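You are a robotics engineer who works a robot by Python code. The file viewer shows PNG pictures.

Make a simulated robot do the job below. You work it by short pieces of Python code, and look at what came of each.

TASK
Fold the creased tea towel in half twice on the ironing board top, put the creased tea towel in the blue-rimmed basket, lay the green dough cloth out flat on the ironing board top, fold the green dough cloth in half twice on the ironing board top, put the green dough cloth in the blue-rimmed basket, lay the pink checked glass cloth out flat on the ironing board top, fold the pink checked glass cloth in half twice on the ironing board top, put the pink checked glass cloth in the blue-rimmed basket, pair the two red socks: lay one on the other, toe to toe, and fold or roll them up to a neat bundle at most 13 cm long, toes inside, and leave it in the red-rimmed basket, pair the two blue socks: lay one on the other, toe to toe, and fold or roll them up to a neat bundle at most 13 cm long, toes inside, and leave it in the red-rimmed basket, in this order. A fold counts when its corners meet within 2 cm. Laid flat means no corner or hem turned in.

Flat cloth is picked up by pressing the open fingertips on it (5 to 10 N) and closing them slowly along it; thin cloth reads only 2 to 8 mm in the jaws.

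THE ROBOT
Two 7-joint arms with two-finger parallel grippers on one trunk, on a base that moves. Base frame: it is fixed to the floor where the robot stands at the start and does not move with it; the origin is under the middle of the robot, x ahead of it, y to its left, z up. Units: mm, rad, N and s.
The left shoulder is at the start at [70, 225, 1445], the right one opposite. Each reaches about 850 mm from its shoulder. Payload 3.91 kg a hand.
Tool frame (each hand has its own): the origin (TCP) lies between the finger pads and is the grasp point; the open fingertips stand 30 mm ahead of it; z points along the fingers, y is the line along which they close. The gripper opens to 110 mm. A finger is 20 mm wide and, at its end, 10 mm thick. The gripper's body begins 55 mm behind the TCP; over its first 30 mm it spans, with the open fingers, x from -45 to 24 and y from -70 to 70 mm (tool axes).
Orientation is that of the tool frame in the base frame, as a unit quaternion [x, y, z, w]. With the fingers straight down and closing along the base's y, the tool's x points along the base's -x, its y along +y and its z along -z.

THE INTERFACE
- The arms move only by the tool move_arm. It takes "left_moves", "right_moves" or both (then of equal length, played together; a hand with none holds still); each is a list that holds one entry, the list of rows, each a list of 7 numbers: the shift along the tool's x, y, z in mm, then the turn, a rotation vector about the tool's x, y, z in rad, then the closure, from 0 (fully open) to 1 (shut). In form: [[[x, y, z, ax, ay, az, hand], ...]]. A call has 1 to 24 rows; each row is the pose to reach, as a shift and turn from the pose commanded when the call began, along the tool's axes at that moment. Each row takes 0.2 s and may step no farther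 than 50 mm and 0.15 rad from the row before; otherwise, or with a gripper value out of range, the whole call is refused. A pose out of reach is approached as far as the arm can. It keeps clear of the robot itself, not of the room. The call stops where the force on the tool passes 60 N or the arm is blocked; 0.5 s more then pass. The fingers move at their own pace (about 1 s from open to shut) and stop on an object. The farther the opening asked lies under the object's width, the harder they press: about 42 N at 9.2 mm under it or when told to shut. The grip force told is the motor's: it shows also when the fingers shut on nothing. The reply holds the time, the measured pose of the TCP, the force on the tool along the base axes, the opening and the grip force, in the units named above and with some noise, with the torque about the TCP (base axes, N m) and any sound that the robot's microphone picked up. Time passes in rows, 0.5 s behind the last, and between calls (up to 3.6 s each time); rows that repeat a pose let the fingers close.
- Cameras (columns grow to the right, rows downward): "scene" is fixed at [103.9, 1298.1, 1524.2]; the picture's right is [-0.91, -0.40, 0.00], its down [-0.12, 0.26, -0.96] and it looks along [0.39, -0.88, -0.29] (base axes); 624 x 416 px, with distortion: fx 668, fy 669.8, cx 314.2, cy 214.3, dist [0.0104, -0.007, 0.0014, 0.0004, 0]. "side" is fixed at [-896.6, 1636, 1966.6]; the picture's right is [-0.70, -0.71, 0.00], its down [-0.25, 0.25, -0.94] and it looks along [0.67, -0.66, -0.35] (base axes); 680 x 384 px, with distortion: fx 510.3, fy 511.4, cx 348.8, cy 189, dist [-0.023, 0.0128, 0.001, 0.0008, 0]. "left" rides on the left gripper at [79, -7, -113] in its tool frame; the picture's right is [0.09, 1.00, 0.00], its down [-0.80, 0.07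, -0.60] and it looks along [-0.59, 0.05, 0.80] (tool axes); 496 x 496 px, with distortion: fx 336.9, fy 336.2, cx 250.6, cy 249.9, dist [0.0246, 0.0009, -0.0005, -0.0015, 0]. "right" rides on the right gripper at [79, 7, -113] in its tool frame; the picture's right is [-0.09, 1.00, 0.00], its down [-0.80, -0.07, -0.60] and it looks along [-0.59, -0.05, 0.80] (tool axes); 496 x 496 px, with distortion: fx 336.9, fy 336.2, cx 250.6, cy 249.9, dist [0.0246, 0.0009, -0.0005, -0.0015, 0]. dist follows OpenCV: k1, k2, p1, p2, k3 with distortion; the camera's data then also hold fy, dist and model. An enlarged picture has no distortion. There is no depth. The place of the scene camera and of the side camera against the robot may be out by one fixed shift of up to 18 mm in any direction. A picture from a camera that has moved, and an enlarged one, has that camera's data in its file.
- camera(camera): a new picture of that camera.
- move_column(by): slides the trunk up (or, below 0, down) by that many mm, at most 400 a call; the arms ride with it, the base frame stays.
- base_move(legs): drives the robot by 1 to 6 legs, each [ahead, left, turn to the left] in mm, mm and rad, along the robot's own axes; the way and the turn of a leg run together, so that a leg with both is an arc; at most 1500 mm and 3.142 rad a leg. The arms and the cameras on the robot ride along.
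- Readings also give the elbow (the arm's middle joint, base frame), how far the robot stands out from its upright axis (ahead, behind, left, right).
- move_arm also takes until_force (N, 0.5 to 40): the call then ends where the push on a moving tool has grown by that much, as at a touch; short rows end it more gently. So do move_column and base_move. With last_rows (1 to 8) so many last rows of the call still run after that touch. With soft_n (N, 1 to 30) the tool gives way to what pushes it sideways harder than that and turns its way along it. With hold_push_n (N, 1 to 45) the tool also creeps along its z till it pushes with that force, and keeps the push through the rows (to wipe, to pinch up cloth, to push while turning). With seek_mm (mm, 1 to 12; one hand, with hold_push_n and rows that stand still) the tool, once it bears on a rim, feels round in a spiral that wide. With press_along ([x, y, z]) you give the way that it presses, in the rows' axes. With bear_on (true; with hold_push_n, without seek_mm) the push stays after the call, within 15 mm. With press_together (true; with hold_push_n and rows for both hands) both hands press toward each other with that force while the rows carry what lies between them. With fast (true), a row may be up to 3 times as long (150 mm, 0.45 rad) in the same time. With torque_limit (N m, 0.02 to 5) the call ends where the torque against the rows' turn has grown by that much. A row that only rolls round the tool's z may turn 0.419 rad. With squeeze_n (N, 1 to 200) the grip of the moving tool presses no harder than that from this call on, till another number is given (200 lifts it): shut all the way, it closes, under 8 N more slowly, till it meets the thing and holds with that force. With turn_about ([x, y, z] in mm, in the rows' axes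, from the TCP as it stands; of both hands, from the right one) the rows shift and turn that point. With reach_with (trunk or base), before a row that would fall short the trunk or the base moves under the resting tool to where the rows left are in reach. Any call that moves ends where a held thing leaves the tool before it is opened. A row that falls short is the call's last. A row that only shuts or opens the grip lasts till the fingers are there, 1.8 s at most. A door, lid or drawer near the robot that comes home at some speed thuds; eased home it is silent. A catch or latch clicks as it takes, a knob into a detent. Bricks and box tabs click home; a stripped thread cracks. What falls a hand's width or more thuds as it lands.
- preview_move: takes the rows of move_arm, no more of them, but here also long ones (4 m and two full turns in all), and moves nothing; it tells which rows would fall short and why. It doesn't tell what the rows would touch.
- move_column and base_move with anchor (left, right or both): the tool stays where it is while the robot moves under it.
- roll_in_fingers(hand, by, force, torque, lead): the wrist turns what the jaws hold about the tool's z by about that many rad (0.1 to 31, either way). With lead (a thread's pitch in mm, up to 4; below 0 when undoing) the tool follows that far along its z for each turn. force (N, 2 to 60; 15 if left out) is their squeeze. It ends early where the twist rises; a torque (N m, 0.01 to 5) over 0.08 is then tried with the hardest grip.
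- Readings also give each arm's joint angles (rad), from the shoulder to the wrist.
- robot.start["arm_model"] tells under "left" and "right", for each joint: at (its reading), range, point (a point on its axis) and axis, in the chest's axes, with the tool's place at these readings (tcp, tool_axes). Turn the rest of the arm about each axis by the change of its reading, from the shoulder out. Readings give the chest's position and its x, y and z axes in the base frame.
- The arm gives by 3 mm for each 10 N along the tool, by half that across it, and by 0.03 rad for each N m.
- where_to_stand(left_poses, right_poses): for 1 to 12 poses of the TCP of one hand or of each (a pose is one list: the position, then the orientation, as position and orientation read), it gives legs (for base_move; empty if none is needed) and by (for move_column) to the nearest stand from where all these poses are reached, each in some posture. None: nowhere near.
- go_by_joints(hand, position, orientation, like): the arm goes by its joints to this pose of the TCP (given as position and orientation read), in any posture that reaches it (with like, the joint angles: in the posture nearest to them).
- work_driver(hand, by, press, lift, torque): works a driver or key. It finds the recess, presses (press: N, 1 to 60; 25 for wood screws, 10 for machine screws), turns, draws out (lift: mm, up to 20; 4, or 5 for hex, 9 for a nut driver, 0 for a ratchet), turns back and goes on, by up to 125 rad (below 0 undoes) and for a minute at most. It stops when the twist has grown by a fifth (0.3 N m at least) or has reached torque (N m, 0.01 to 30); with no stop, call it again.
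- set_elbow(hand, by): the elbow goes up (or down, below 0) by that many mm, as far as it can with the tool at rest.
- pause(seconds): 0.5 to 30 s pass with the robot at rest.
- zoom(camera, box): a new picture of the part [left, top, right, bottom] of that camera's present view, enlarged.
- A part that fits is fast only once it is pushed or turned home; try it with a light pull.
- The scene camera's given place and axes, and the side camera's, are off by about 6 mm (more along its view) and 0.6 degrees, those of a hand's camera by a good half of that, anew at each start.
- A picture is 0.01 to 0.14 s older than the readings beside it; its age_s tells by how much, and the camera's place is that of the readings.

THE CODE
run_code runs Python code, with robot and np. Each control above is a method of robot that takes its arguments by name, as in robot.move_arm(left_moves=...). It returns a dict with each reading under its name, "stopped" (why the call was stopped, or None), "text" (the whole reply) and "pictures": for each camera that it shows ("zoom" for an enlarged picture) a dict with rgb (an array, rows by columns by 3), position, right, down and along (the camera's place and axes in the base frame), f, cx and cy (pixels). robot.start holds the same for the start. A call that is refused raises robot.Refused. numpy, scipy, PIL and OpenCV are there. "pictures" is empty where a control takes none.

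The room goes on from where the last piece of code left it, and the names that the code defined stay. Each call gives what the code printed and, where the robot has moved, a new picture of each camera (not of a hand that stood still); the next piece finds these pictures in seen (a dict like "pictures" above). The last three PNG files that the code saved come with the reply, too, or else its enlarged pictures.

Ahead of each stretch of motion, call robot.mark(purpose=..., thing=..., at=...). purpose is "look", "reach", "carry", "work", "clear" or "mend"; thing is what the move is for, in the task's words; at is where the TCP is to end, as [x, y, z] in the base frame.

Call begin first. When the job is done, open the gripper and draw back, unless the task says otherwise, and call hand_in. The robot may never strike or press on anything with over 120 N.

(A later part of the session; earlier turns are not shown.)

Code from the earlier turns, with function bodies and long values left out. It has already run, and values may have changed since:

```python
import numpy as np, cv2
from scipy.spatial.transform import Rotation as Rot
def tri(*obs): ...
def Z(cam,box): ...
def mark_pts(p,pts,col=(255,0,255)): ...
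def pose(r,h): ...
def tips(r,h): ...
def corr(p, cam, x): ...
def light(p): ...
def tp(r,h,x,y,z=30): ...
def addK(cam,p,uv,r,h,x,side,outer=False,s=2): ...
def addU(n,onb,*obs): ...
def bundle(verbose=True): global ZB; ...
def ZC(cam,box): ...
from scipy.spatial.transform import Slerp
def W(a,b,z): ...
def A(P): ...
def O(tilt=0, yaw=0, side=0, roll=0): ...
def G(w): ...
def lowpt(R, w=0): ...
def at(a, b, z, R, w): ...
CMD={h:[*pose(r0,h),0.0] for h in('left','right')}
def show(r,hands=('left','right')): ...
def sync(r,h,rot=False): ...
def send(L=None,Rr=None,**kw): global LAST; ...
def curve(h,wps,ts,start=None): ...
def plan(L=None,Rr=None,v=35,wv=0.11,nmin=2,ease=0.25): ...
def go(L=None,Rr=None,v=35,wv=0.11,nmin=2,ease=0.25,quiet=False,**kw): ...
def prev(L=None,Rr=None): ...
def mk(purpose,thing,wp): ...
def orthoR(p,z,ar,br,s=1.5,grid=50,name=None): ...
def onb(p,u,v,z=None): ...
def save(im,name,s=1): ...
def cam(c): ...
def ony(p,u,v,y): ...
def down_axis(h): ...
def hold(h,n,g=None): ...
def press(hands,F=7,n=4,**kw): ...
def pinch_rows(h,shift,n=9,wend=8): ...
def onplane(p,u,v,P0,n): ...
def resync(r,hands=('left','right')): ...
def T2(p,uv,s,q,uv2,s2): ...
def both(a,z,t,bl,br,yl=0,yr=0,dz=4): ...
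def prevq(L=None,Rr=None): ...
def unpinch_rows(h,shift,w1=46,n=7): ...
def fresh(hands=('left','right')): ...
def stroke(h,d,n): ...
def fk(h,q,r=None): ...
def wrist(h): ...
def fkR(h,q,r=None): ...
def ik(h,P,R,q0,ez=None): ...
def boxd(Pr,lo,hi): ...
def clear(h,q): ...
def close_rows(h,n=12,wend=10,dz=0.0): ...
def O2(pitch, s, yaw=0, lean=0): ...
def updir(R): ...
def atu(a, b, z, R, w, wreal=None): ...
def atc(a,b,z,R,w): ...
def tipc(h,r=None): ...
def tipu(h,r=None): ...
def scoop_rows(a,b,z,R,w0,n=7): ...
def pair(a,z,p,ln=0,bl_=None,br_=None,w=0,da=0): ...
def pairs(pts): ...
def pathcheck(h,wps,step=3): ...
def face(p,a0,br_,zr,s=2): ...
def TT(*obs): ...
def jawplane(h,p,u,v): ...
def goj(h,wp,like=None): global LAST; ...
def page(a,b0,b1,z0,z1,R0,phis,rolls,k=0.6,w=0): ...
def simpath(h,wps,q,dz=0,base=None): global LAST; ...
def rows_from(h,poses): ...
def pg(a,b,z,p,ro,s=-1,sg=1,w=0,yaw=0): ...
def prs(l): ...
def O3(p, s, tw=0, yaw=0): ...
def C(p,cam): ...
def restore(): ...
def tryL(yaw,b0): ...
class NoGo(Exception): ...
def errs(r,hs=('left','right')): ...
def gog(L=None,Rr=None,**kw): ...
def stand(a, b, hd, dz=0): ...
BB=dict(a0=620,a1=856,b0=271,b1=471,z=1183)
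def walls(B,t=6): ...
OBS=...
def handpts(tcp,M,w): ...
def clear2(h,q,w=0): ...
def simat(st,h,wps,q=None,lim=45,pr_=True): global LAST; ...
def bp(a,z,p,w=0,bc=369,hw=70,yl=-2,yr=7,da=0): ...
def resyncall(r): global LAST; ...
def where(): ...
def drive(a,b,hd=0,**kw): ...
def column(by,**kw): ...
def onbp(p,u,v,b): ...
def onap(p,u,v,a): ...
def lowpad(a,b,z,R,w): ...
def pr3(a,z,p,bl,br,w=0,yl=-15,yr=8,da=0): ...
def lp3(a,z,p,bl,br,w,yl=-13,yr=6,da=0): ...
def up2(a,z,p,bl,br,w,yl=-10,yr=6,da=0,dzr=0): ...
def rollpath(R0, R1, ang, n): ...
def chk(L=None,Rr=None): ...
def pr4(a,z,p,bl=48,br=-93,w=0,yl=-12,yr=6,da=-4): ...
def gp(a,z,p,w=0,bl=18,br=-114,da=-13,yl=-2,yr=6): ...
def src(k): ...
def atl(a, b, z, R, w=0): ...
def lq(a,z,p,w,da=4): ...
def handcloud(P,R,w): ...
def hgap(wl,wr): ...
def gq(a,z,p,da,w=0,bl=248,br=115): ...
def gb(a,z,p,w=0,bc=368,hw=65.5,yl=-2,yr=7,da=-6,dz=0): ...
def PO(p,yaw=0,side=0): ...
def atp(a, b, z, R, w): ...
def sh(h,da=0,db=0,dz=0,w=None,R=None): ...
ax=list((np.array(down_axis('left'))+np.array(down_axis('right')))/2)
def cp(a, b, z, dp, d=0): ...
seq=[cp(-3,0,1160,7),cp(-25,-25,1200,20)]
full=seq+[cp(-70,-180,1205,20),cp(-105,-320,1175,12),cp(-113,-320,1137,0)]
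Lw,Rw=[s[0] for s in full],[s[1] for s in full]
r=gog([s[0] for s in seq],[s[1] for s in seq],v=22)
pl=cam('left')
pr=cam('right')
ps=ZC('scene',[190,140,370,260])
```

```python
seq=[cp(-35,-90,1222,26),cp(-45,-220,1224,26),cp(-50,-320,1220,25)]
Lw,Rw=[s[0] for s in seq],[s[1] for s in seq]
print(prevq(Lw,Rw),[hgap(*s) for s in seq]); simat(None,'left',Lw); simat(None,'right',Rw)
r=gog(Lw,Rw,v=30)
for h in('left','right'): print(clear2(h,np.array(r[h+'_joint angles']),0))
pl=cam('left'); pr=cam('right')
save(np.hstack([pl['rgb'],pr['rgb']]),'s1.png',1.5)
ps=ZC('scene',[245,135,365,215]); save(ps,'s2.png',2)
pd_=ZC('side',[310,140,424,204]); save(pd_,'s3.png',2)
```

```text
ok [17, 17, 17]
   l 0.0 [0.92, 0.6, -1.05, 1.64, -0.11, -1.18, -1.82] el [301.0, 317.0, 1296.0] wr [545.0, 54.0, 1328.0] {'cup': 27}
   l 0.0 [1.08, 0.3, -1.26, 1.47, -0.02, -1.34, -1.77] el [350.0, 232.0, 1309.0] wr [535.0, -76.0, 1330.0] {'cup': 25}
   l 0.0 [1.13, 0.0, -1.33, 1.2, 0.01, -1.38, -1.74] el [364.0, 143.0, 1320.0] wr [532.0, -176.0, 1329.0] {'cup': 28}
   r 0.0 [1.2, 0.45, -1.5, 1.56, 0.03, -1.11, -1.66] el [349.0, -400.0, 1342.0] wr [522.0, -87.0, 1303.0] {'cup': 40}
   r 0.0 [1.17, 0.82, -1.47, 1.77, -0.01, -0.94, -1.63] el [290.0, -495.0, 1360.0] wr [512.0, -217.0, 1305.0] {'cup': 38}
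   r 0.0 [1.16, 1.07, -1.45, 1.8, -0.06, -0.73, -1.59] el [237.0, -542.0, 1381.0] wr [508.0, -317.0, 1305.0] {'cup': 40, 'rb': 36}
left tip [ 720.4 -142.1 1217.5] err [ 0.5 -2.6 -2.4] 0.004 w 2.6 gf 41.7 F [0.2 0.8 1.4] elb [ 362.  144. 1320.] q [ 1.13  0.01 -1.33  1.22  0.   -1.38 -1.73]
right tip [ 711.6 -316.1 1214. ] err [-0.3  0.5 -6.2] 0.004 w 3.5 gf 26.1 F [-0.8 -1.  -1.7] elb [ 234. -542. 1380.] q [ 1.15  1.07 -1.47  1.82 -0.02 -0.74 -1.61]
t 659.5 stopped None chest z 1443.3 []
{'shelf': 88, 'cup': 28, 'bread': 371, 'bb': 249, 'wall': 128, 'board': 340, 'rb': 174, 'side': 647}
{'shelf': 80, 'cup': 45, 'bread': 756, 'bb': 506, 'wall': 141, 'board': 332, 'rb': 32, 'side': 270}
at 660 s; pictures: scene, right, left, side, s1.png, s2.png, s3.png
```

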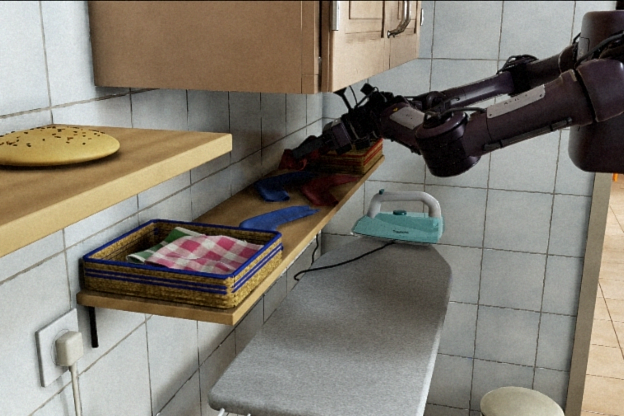

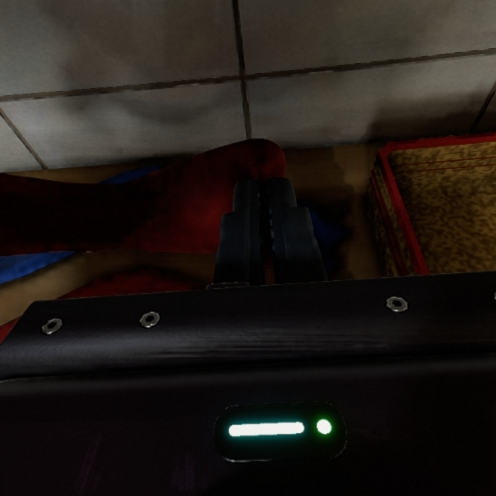

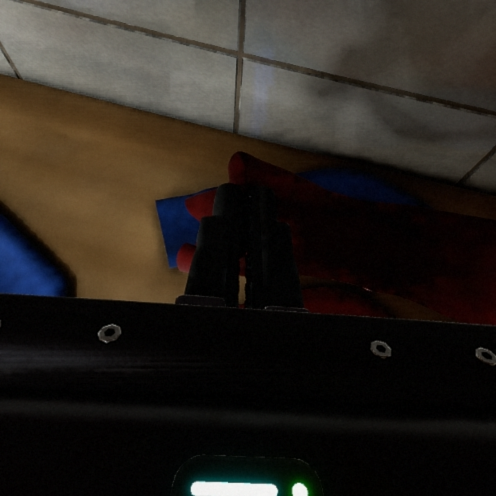

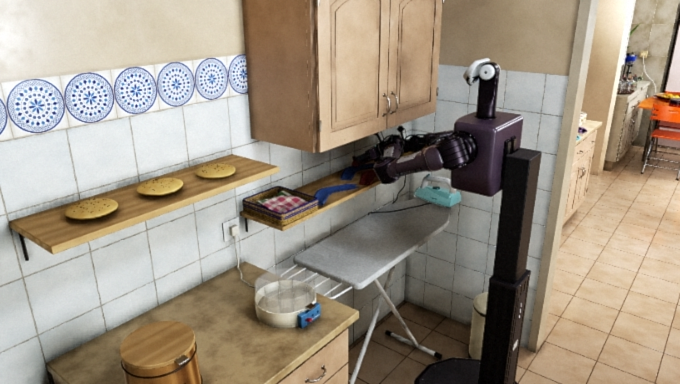

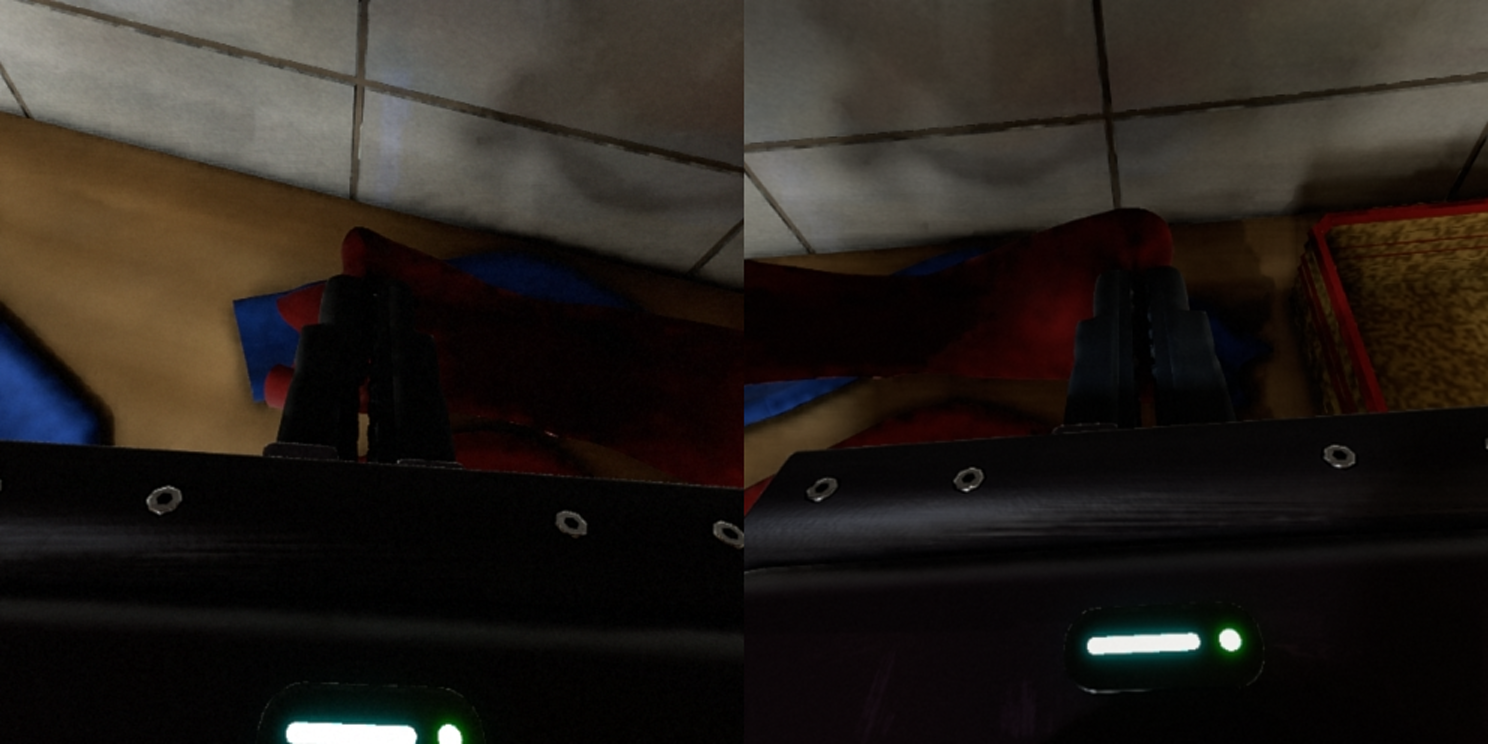

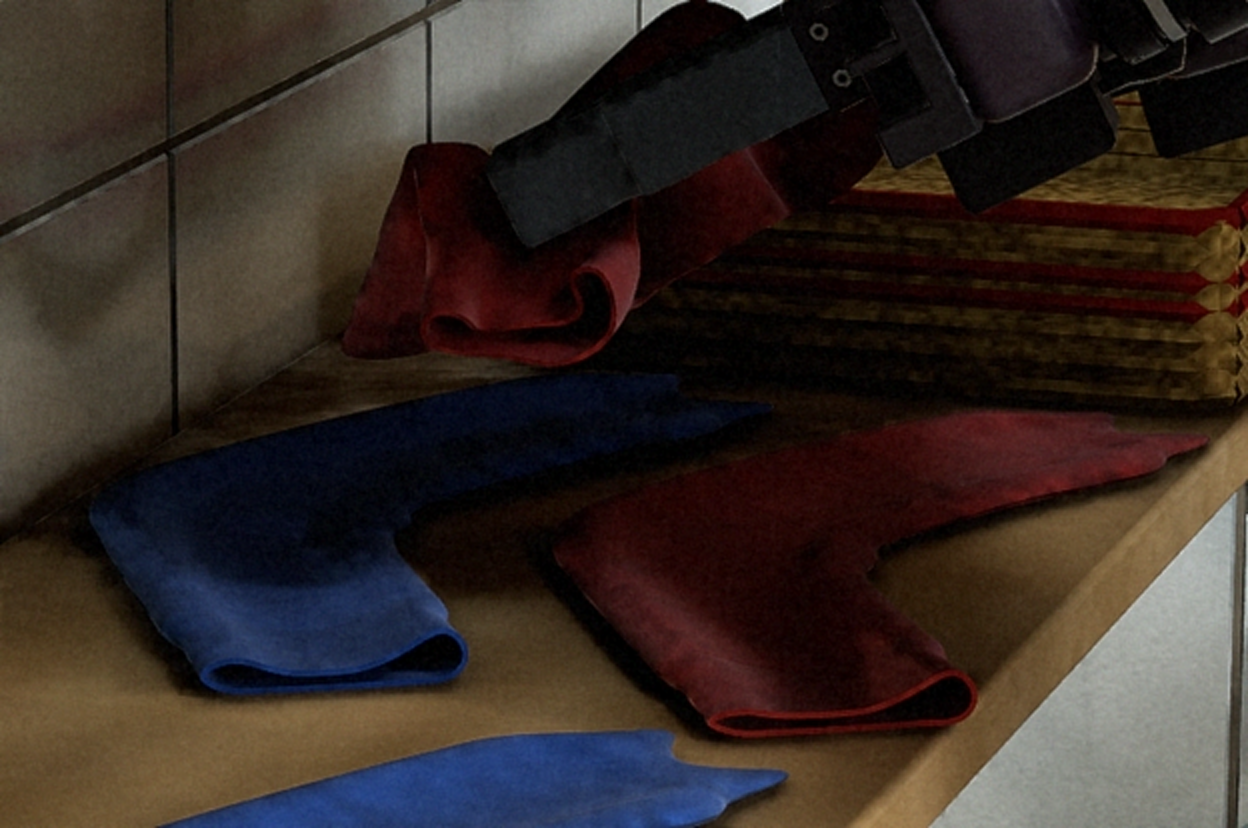

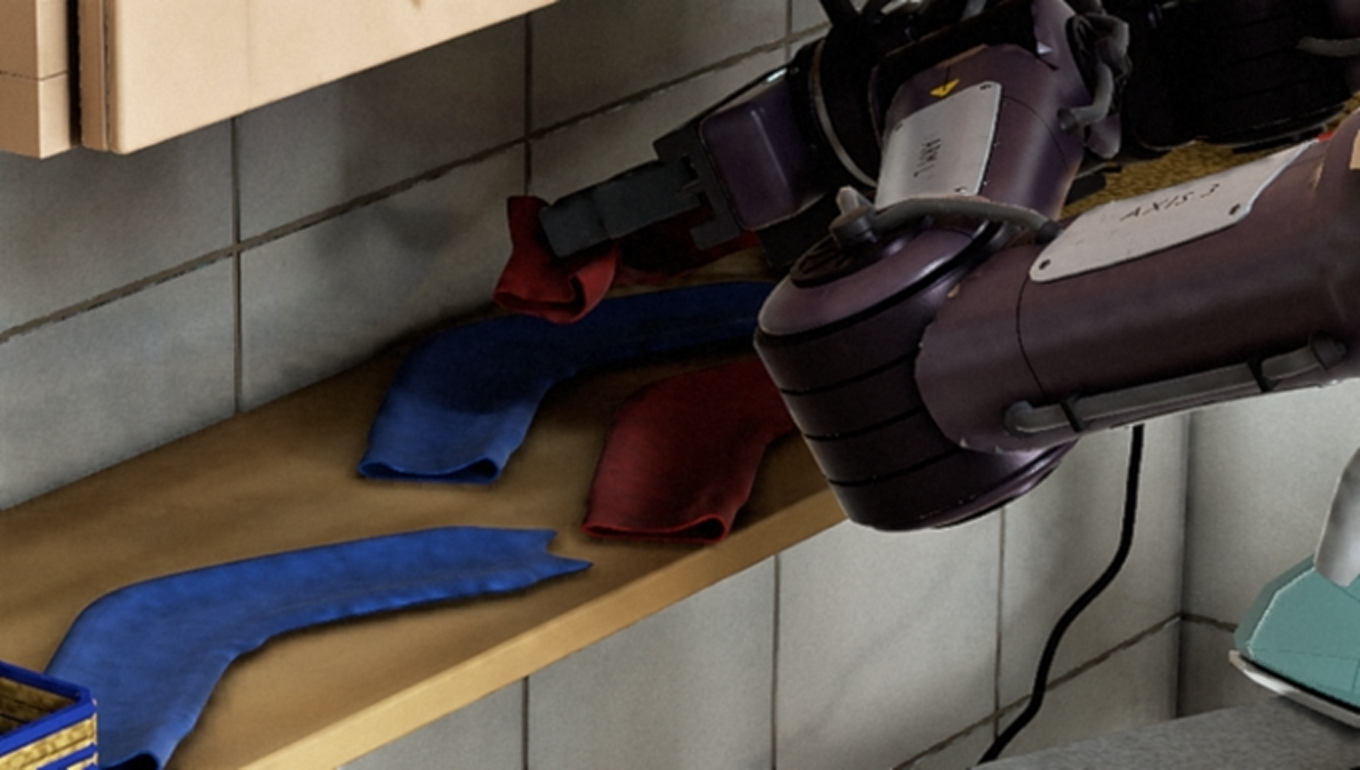

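```python
print('heel',onbp(ps,345/2,352/2,-222),'lower heel',onbp(ps,555/2,550/2,-222),'lower inner',onbp(ps,878/2,555/2,-222))
print('cuff end',onbp(ps,425/2,335/2,-112),onbp(ps,545/2,363/2,-120),onbp(ps,600/2,275/2,-125))
print('lower cuff',TT((ps,710/2,725/2),(pd_,585/2,527/2)),TT((ps,975/2,700/2),(pd_,728/2,528/2)),'toe',onb(ps,1208/2,440/2,1134))
print('held cuff',TT((ps,423/2,335/2),(pd_,496/2,298/2)))
```

```text
heel [ 790.5 -222.  1172.4] lower heel [ 739.7 -222.  1128.9] lower inner [ 662.7 -222.  1133.4]
cuff end [ 735. -112. 1203.] [ 710.7 -120.  1196.8] [ 699.9 -125.  1215.6]
lower cuff (array([ 660.2,  -72.4, 1133.3]), [0.1, 0.1]) (array([ 610. ,  -98.9, 1136. ]), [0.4, 0.4]) toe [ 613.6 -354.3 1134. ]
held cuff (array([ 736.4, -115.2, 1202.1]), [0.2, 0.2])
at 660 s; pictures: none, as the robot has not moved
```

```python
fresh()
seq=[cp(-88,-319.3,1200,25,.5),cp(-100,-319.3,1180,23,.5),cp(-109,-319.3,1160,13,.5),cp(-112.7,-319.3,1144,4,.5)]
Lw,Rw=[s[0] for s in seq],[s[1] for s in seq]
print(prevq(Lw,Rw),[hgap(*s) for s in seq]); simat(None,'left',Lw); simat(None,'right',Rw)
r=gog(Lw,Rw,v=14,wv=0.07)
pl=cam('left'); pr=cam('right')
def gam(im,g=0.6): return (255*(np.asarray(im['rgb'] if isinstance(im,dict) else im)/255.)**g).astype(np.uint8)
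o1=orthoR(pl,1138,(590,800),(-280,-40),2.5); o2=orthoR(pr,1138,(590,800),(-420,-180),2.5)
save(gam(np.hstack([o1,o2])),'s1.png')
ps=ZC('scene',[270,150,378,222]); save(gam(ps,.7),'s2.png',2)
pd_=ZC('side',[310,150,424,214]); save(gam(pd_,.7),'s3.png',2)
```

```text
ok [16, 17, 18, 19]
   l 0.0 [1.11, 0.07, -1.41, 1.35, 0.04, -1.45, -1.68] el [359.0, 159.0, 1312.0] wr [494.0, -176.0, 1309.0] {}
   l 0.0 [1.07, 0.08, -1.41, 1.37, 0.04, -1.46, -1.68] el [354.0, 160.0, 1302.0] wr [486.0, -175.0, 1296.0] {}
   l 0.0 [0.94, 0.03, -1.19, 1.34, -0.05, -1.47, -1.78] el [336.0, 148.0, 1271.0] wr [499.0, -171.0, 1306.0] {'shelf': 28}
   l 0.0 [0.85, -0.04, -0.99, 1.28, -0.13, -1.49, -1.88] el [321.0, 128.0, 1255.0] wr [520.0, -166.0, 1314.0] {'shelf': 12}
   r 0.0 [1.11, 1.13, -1.51, 1.92, 0.08, -0.78, -1.65] el [218.0, -555.0, 1379.0] wr [470.0, -316.0, 1285.0] {'rb': 39}
   r 0.0 [1.09, 1.14, -1.53, 1.93, 0.08, -0.79, -1.65] el [215.0, -556.0, 1377.0] wr [462.0, -316.0, 1272.0] {}
   r 0.0 [1.12, 1.12, -1.44, 1.91, -0.32, -0.77, -1.41] el [222.0, -554.0, 1380.0] wr [472.0, -316.0, 1285.0] {'shelf': 28, 'rb': 44}
   r 0.0 [1.16, 1.06, -1.37, 1.83, -0.64, -0.71, -1.23] el [240.0, -544.0, 1380.0] wr [490.0, -316.0, 1296.0] {'shelf': 12, 'rb': 38}
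left tip [ 658.6 -136.5 1143.4] err [ 1.4  2.8 -0.6] 0.003 w 2.6 gf 42.5 F [-0.6 -1.1  2.9] elb [ 319.  135. 1254.] q [ 0.85 -0.03 -0.99  1.3  -0.16 -1.5  -1.85]
right tip [ 650.1 -314.2 1144.1] err [1.  1.1 0.1] 0.005 w 3.5 gf 26.0 F [-1.5 -0.3 -1.3] elb [ 235. -543. 1379.] q [ 1.13  1.06 -1.34  1.85 -0.64 -0.72 -1.24]
t 663.1 stopped None chest z 1443.3 []
at 663 s; pictures: scene, right, left, side, s1.png, s2.png, s3.png
```

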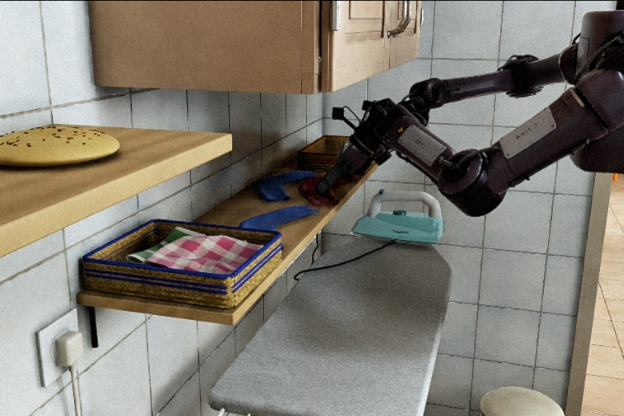

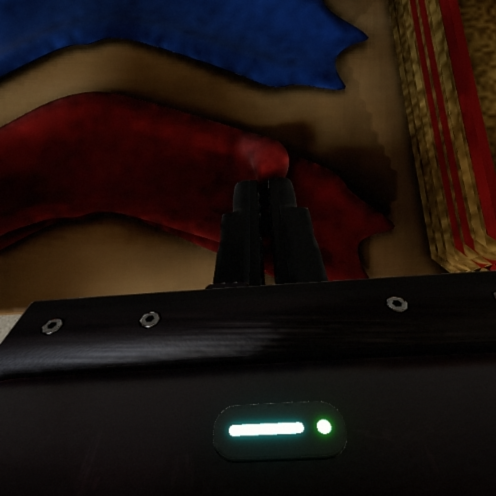

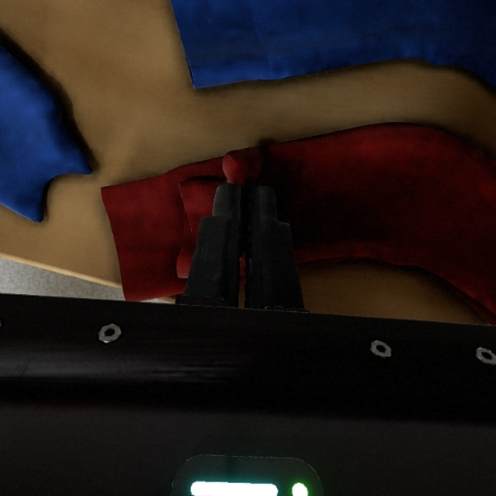

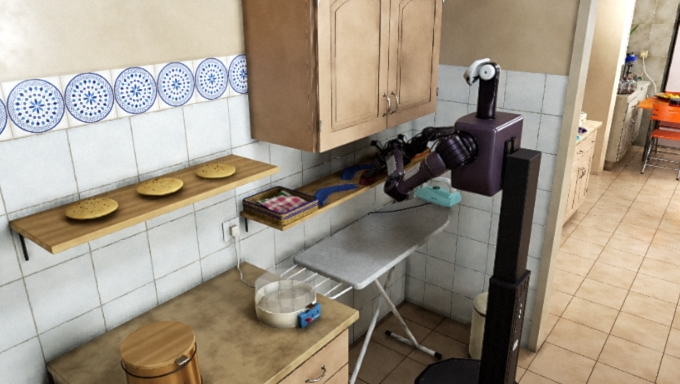

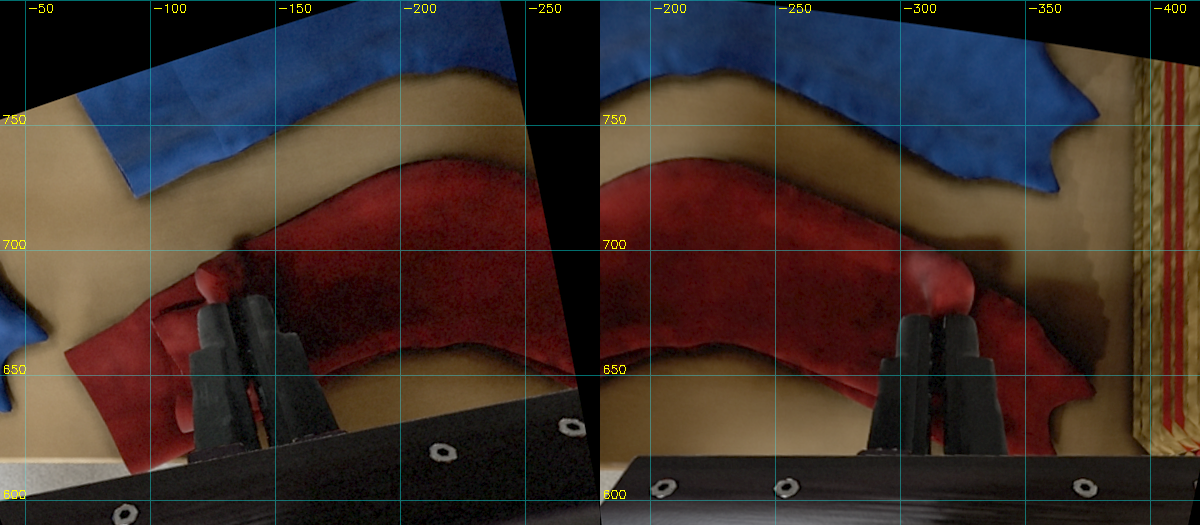

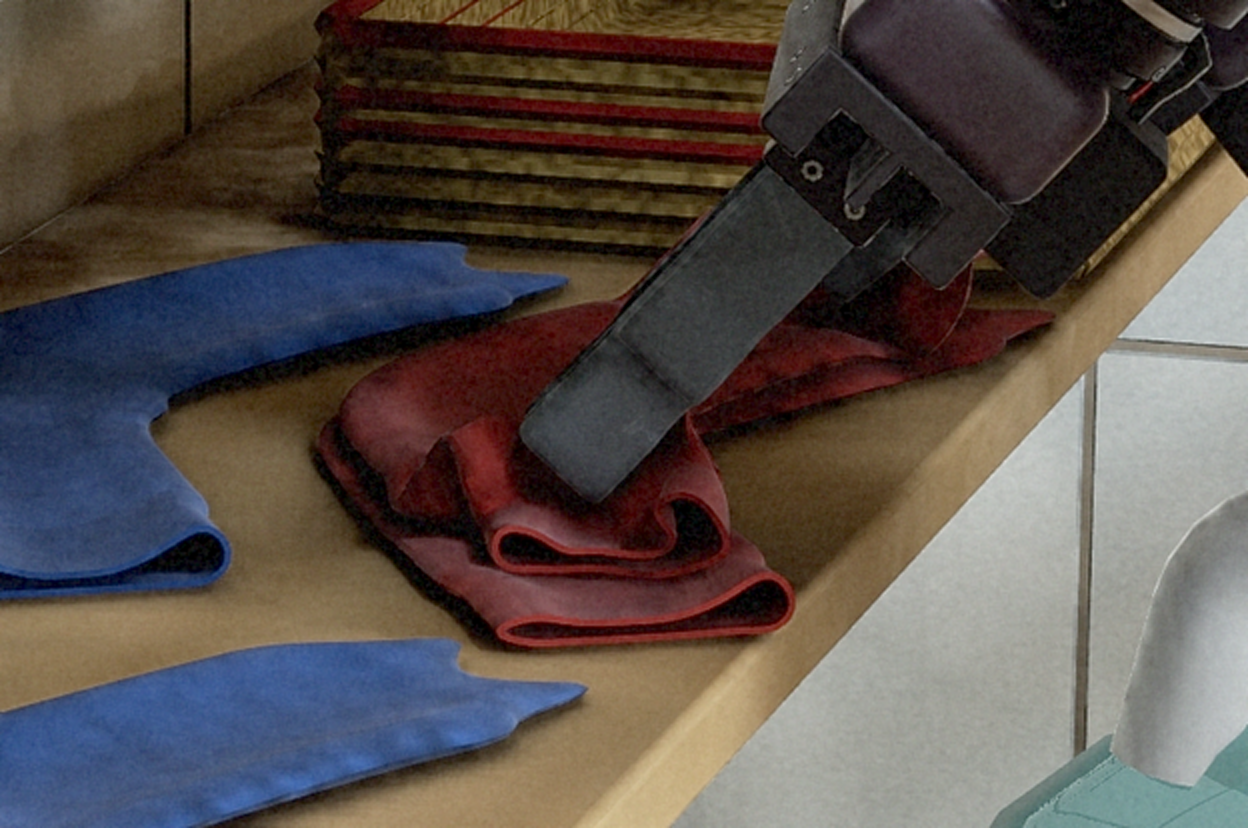

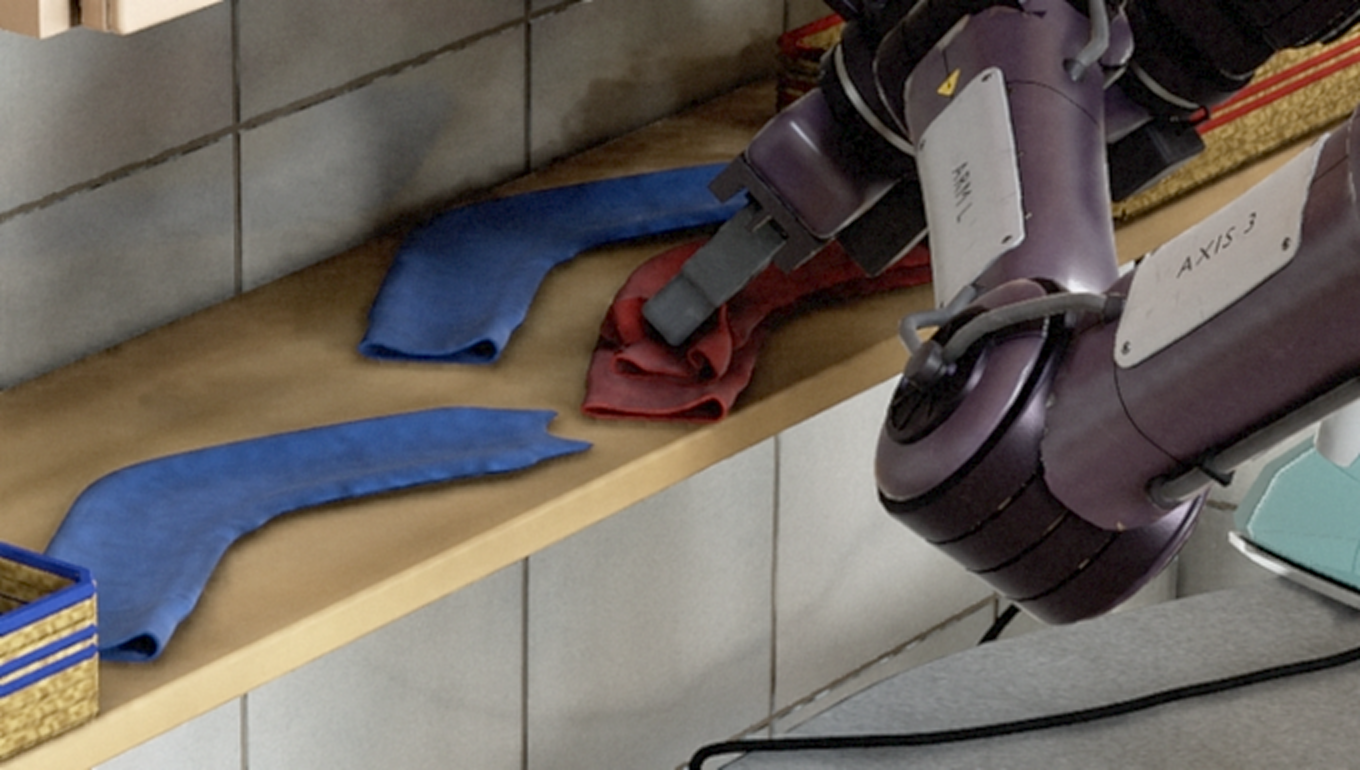

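```python
fresh()
l,rr=cp(-112.7,-319.3,1135.5,0,.5)
r=gog([l],[rr],v=5,quiet=True)
r=send(hold('left',4),hold('right',4),hold_push_n=4,press_along=[float(x) for x in ax]); show(r)
def unp(h,shift,w1=44,n=9):
    P,R,g=CMD[h]; ws=list(np.linspace(4,w1,n+1)[1:]); out=[]
    ws[0]=max(ws[0],10)
    for i,w in enumerate(ws+[w1,w1]):
        wl_=([4]+ws+[w1])[i]
        out.append((P+np.array(shift)*(wl_-4)/(w1-4),R,G(w)))
    return out
Lw=unp('left',W(-3.8,19.5,0)); Rw=unp('right',W(0,-20,0))
mk('carry','red sock (back)',Rw[-1])
r=send(Lw,Rw); show(r)
pl=cam('left'); pr=cam('right')
o1=orthoR(pl,1138,(590,800),(-280,-40),2.5); o2=orthoR(pr,1138,(590,800),(-420,-180),2.5)
save(gam(np.hstack([o1,o2])),'s1.png')
ps=ZC('scene',[270,150,378,222]); save(gam(ps,.7),'s2.png',2)
save(gam(pr),'s3.png',2)
```

```text
left tip [ 656.  -139.4 1135.3] err [0. 0. 0.] 0.004 w 2.6 gf 41.9 F [0.7 0.3 4.5] elb [ 314.  122. 1250.] q [ 0.83 -0.08 -0.92  1.25 -0.19 -1.5  -1.88]
right tip [ 649.1 -315.1 1133.2] err [0. 0. 0.] 0.006 w 3.5 gf 25.1 F [-2.2 -0.1  4.4] elb [ 244. -536. 1376.] q [ 1.14  1.02 -1.33  1.79 -0.74 -0.68 -1.2 ]
t 665.1 stopped None chest z 1443.4 []
left tip [ 652.2 -119.9 1134.9] err [-0.   0.1 -0.4] 0.005 w 44.2 gf 0.2 F [1.  0.6 3. ] elb [ 308.  137. 1241.] q [ 0.79 -0.03 -0.88  1.33 -0.22 -1.52 -1.89]
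right tip [ 649.5 -334.1 1133.3] err [0.5 0.9 0.1] 0.006 w 44.0 gf 0.2 F [-1.2  2.   3.3] elb [ 233. -543. 1380.] q [ 1.13  1.07 -1.32  1.79 -0.72 -0.64 -1.23]
t 669.9 stopped None chest z 1443.3 []
at 670 s; pictures: scene, right, left, side, s1.png, s2.png, s3.png
```

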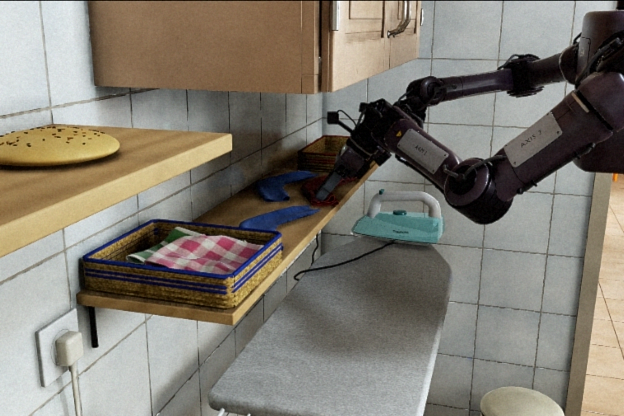

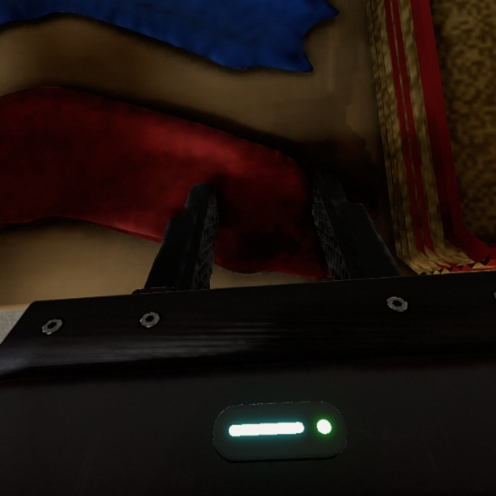

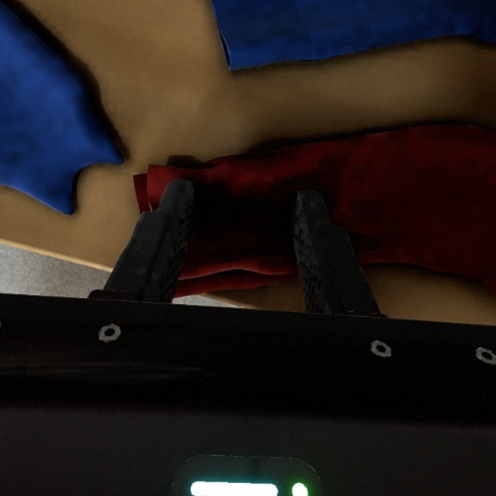

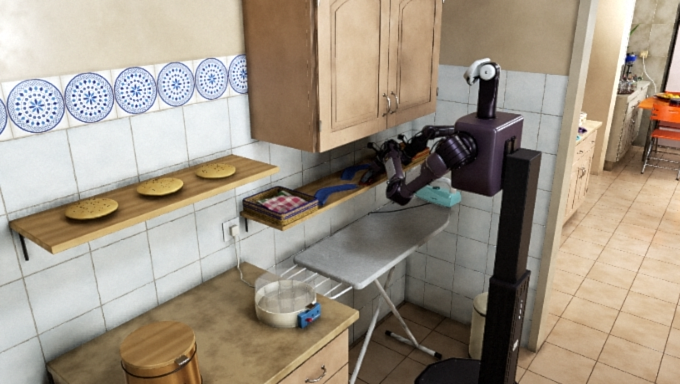

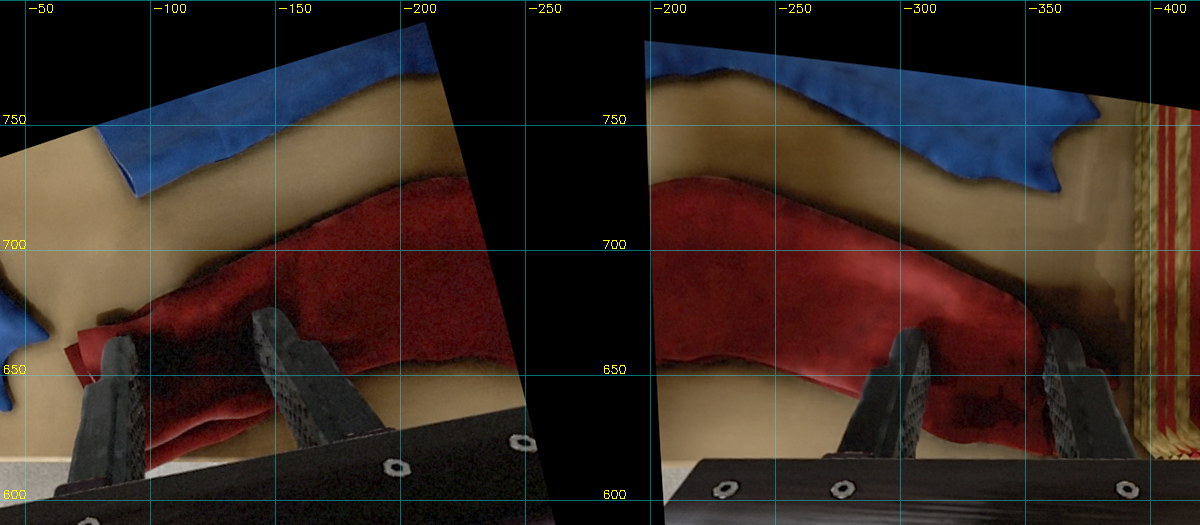

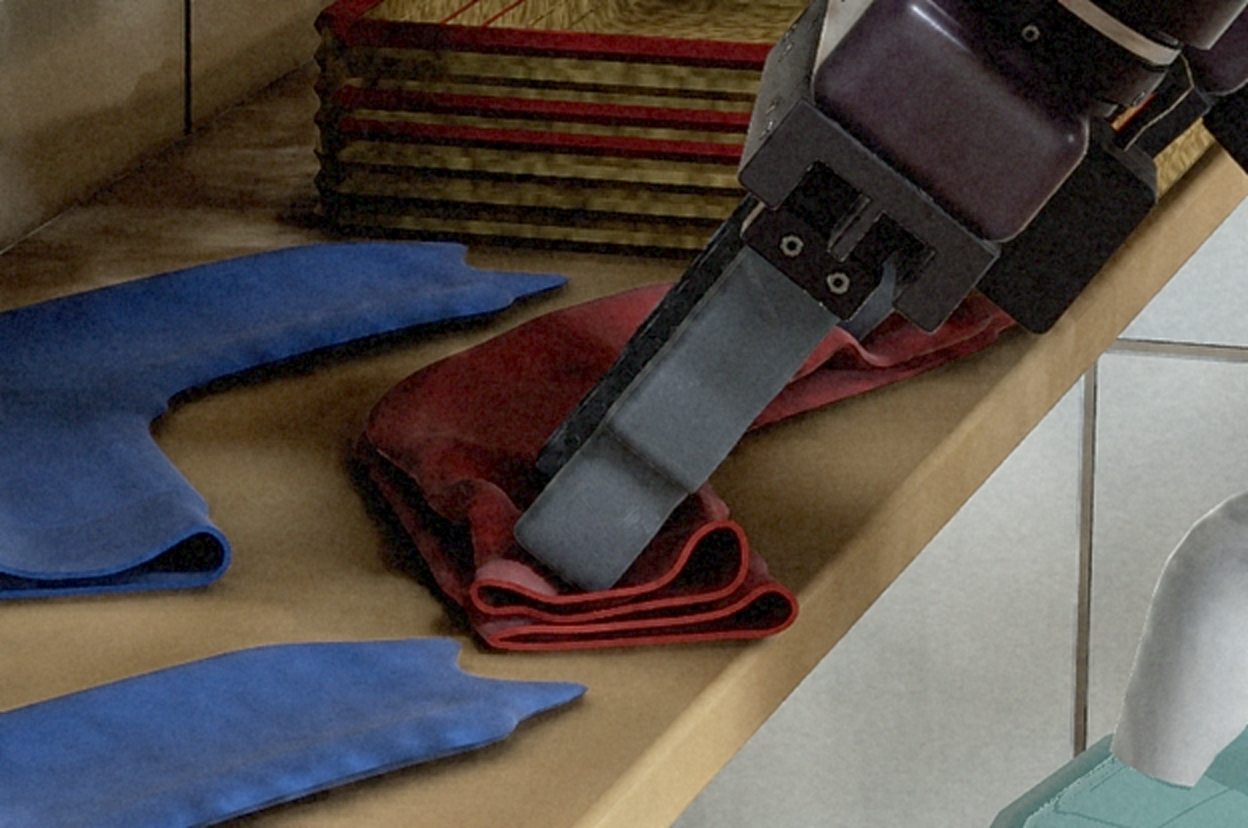

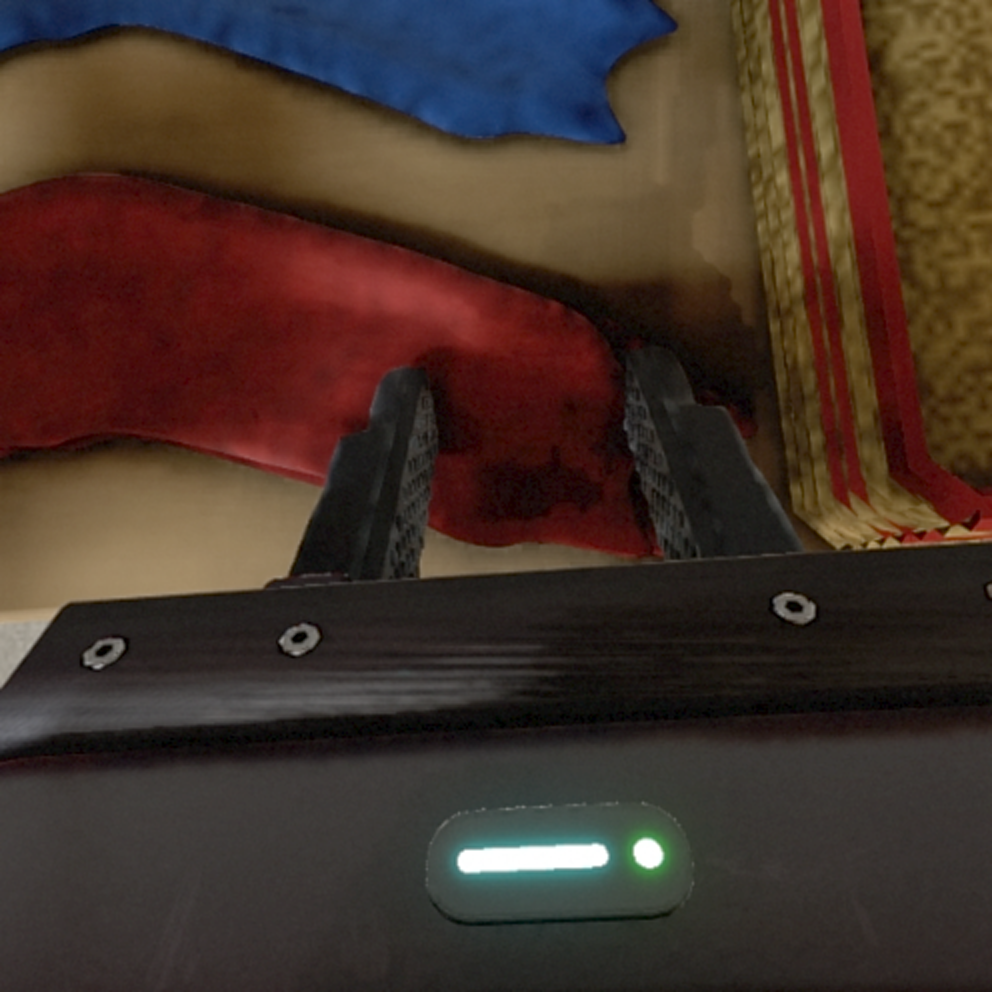

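```python
Lw=[sh('left',-1,0,-1.5),sh('left',-33,0,-1.5)]; Rw=[sh('right',-1,0,0),sh('right',-32,0,0)]
mk('carry','red socks',Rw[-1])
r=gog(Lw,Rw,v=7)
pl=cam('left'); pr=cam('right')
o1=orthoR(pl,1138,(560,770),(-280,-40),2.5); o2=orthoR(pr,1138,(560,770),(-420,-180),2.5)
save(gam(np.hstack([o1,o2])),'s1.png')
ps=ZC('scene',[280,150,388,222]); save(gam(ps,.7),'s2.png',2)
# paper test of the next poses of the right hand
def fl(P0,P1,s0,yaw,H,w=0,n=8,p0=84,p1=84,yaw1=None):
    # tip-centre arc from P0 to P1, the hand rolling half a turn through camera-up
    out=[]; P0=np.array(P0,float); P1=np.array(P1,float); yaw1=yaw if yaw1 is None else yaw1
    for k in range(1,n+1):
        ph=np.pi*k/n; f=(1-np.cos(ph))/2; P=P0+(P1-P0)*f; P[2]+=H*np.sin(ph)
        R=O2(p0+(p1-p0)*f,s0,yaw+(yaw1-yaw)*f); Ra=R*Rot.from_euler('z',ph); Rb=R*Rot.from_euler('z',-ph)
        t=R*Rot.from_euler('z',np.pi/2); sg=1 if t.apply([1,0,0])[2]>0 else -1
        out.append(atc(*P,R*Rot.from_euler('z',sg*ph),w))
    return out
R0=O2(84,1,-16)
test=[atp(600,-335,1165,PO(55),44),atc(560,-335,1160,Slerp([0,1],Rot.concatenate([PO(55),R0]))(0.6),50),lowpad(603,-345,1112,R0,55),atc(605,-345,1136,R0,0)]+fl((605,-345,1136),(647,-198,1161),1,-16,52)
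R1=O2(84,-1,9)
test+=[atc(600,-190,1165,O2(84,-1,-10),30),lowpad(603,-105,1112,R1,55),atc(605,-105,1136,R1,0)]+fl((605,-105,1136),(630,-262,1172),-1,9,55)
q=simat(None,'right',test)
print(prevq(None,test))
```

```text
left tip [ 619.  -120.6 1133.9] err [-0.3 -0.7  0.1] 0.004 w 44.2 gf 0.0 F [ 1.  -0.9  3.6] elb [ 297.  149. 1228.] q [ 0.73  0.01 -0.92  1.46 -0.22 -1.58 -1.85]
right tip [ 618.1 -334.9 1133.2] err [0.9 0.2 0. ] 0.009 w 44.0 gf 0.0 F [ 0.6 -0.3  3.1] elb [ 213. -554. 1385.] q [ 1.11  1.15 -1.32  1.91 -0.71 -0.68 -1.19]
t 671.5 stopped None chest z 1443.3 []
   r 0.0 [1.06, 1.28, -1.37, 2.07, -0.42, -0.76, -1.33] el [180.0, -573.0, 1395.0] wr [426.0, -335.0, 1299.0] {'shelf': 35, 'rb': 30}
   r 0.0 [0.62, 1.22, -1.51, 2.12, 0.93, -0.72, -1.3] el [158.0, -566.0, 1343.0] wr [347.0, -320.0, 1214.0] {}
   r 0.0 [0.53, 0.87, -1.4, 1.8, 1.23, -0.71, -0.91] el [193.0, -509.0, 1265.0] wr [395.0, -285.0, 1162.0] {'shelf': 6, 'rb': 42}
   r 0.0 [0.52, 0.87, -1.4, 1.79, 1.23, -0.7, -0.91] el [193.0, -508.0, 1264.0] wr [395.0, -285.0, 1159.0] {'shelf': 4, 'rb': 44}
   r 0.0 [0.59, 0.88, -1.45, 1.84, 1.26, -0.76, -1.34] el [202.0, -511.0, 1274.0] wr [396.0, -279.0, 1180.0] {'shelf': 13}
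   r 0.0 [0.66, 0.86, -1.49, 1.87, 1.3, -0.82, -1.79] el [217.0, -505.0, 1277.0] wr [401.0, -263.0, 1199.0] {'shelf': 30}
   r 0.0 [0.74, 0.79, -1.53, 1.86, 1.37, -0.88, -2.27] el [238.0, -491.0, 1276.0] wr [408.0, -239.0, 1215.0] {}
   r 0.0 [0.8, 0.69, -1.58, 1.82, 1.44, -0.93, -2.73] el [260.0, -469.0, 1273.0] wr [416.0, -211.0, 1223.0] {}
   r 10.0 [1.01, 0.63, -1.81, 1.74, 1.47, -1.07, -3.0] el [298.0, -452.0, 1303.0] wr [429.0, -190.0, 1225.0] {}
   r 0.0 [1.6, 0.34, -2.57, 1.72, 1.25, -1.59, -2.63] el [373.0, -383.0, 1435.0] wr [431.0, -159.0, 1217.0] {}
   r 0.0 [1.56, 0.34, -2.51, 1.69, 1.05, -1.58, -2.86] el [373.0, -380.0, 1424.0] wr [435.0, -143.0, 1203.0] {'shelf': 33}
   r 0.0 [1.54, 0.34, -2.47, 1.67, 0.77, -1.57, -3.0] el [373.0, -380.0, 1420.0] wr [437.0, -138.0, 1184.0] {'shelf': 17}
   r 0.0 [1.71, 0.32, -2.57, 1.91, 0.26, -1.63, -2.45] el [374.0, -377.0, 1467.0] wr [385.0, -152.0, 1188.0] {'shelf': 14}
   r 9.0 [1.73, -0.09, -2.57, 1.75, -0.96, -1.45, -1.17] el [383.0, -254.0, 1475.0] wr [385.0, -132.0, 1164.0] {'shelf': 11}
   r 9.5 [1.72, -0.09, -2.57, 1.74, -0.98, -1.45, -1.15] el [383.0, -254.0, 1471.0] wr [383.0, -132.0, 1161.0] {'shelf': 10}
   r 7.1 [1.8, -0.07, -2.57, 1.81, -0.96, -1.43, -0.76] el [381.0, -260.0, 1494.0] wr [386.0, -139.0, 1182.0] {'shelf': 17}
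   r 10.7 [1.87, -0.04, -2.57, 1.87, -1.0, -1.42, -0.33] el [378.0, -270.0, 1514.0] wr [386.0, -153.0, 1204.0] {'shelf': 37}
   r 19.6 [1.9, 0.0, -2.57, 1.93, -1.12, -1.43, 0.18] el [375.0, -282.0, 1526.0] wr [385.0, -172.0, 1219.0] {}
   r 30.4 [1.85, 0.04, -2.57, 1.93, -1.47, -1.51, 0.9] el [379.0, -295.0, 1510.0] wr [380.0, -200.0, 1223.0] {}
   r 41.4 [1.85, 0.13, -2.57, 1.95, -1.47, -1.57, 1.26] el [378.0, -321.0, 1508.0] wr [379.0, -220.0, 1223.0] {}
   r 52.0 [1.81, 0.2, -2.57, 1.94, -1.47, -1.63, 1.63] el [378.0, -342.0, 1498.0] wr [378.0, -235.0, 1214.0] {}
   r 59.7 [1.76, 0.24, -2.57, 1.91, -1.47, -1.68, 2.02] el [378.0, -353.0, 1483.0] wr [377.0, -245.0, 1200.0] {}
   r 62.9 [1.7, 0.25, -2.57, 1.86, -1.47, -1.72, 2.41] el [379.0, -355.0, 1464.0] wr [376.0, -249.0, 1181.0] {'shelf': 38}
right hand row 9, 10, 11, 12, 13, 14, 15, 16, 17, 18, 19 (row 9: joint 5, 7 at its end (1 is at the shoulder); short by 10.0 mm and 0.14 rad
at 672 s; pictures: scene, right, left, side, s1.png, s2.png
```

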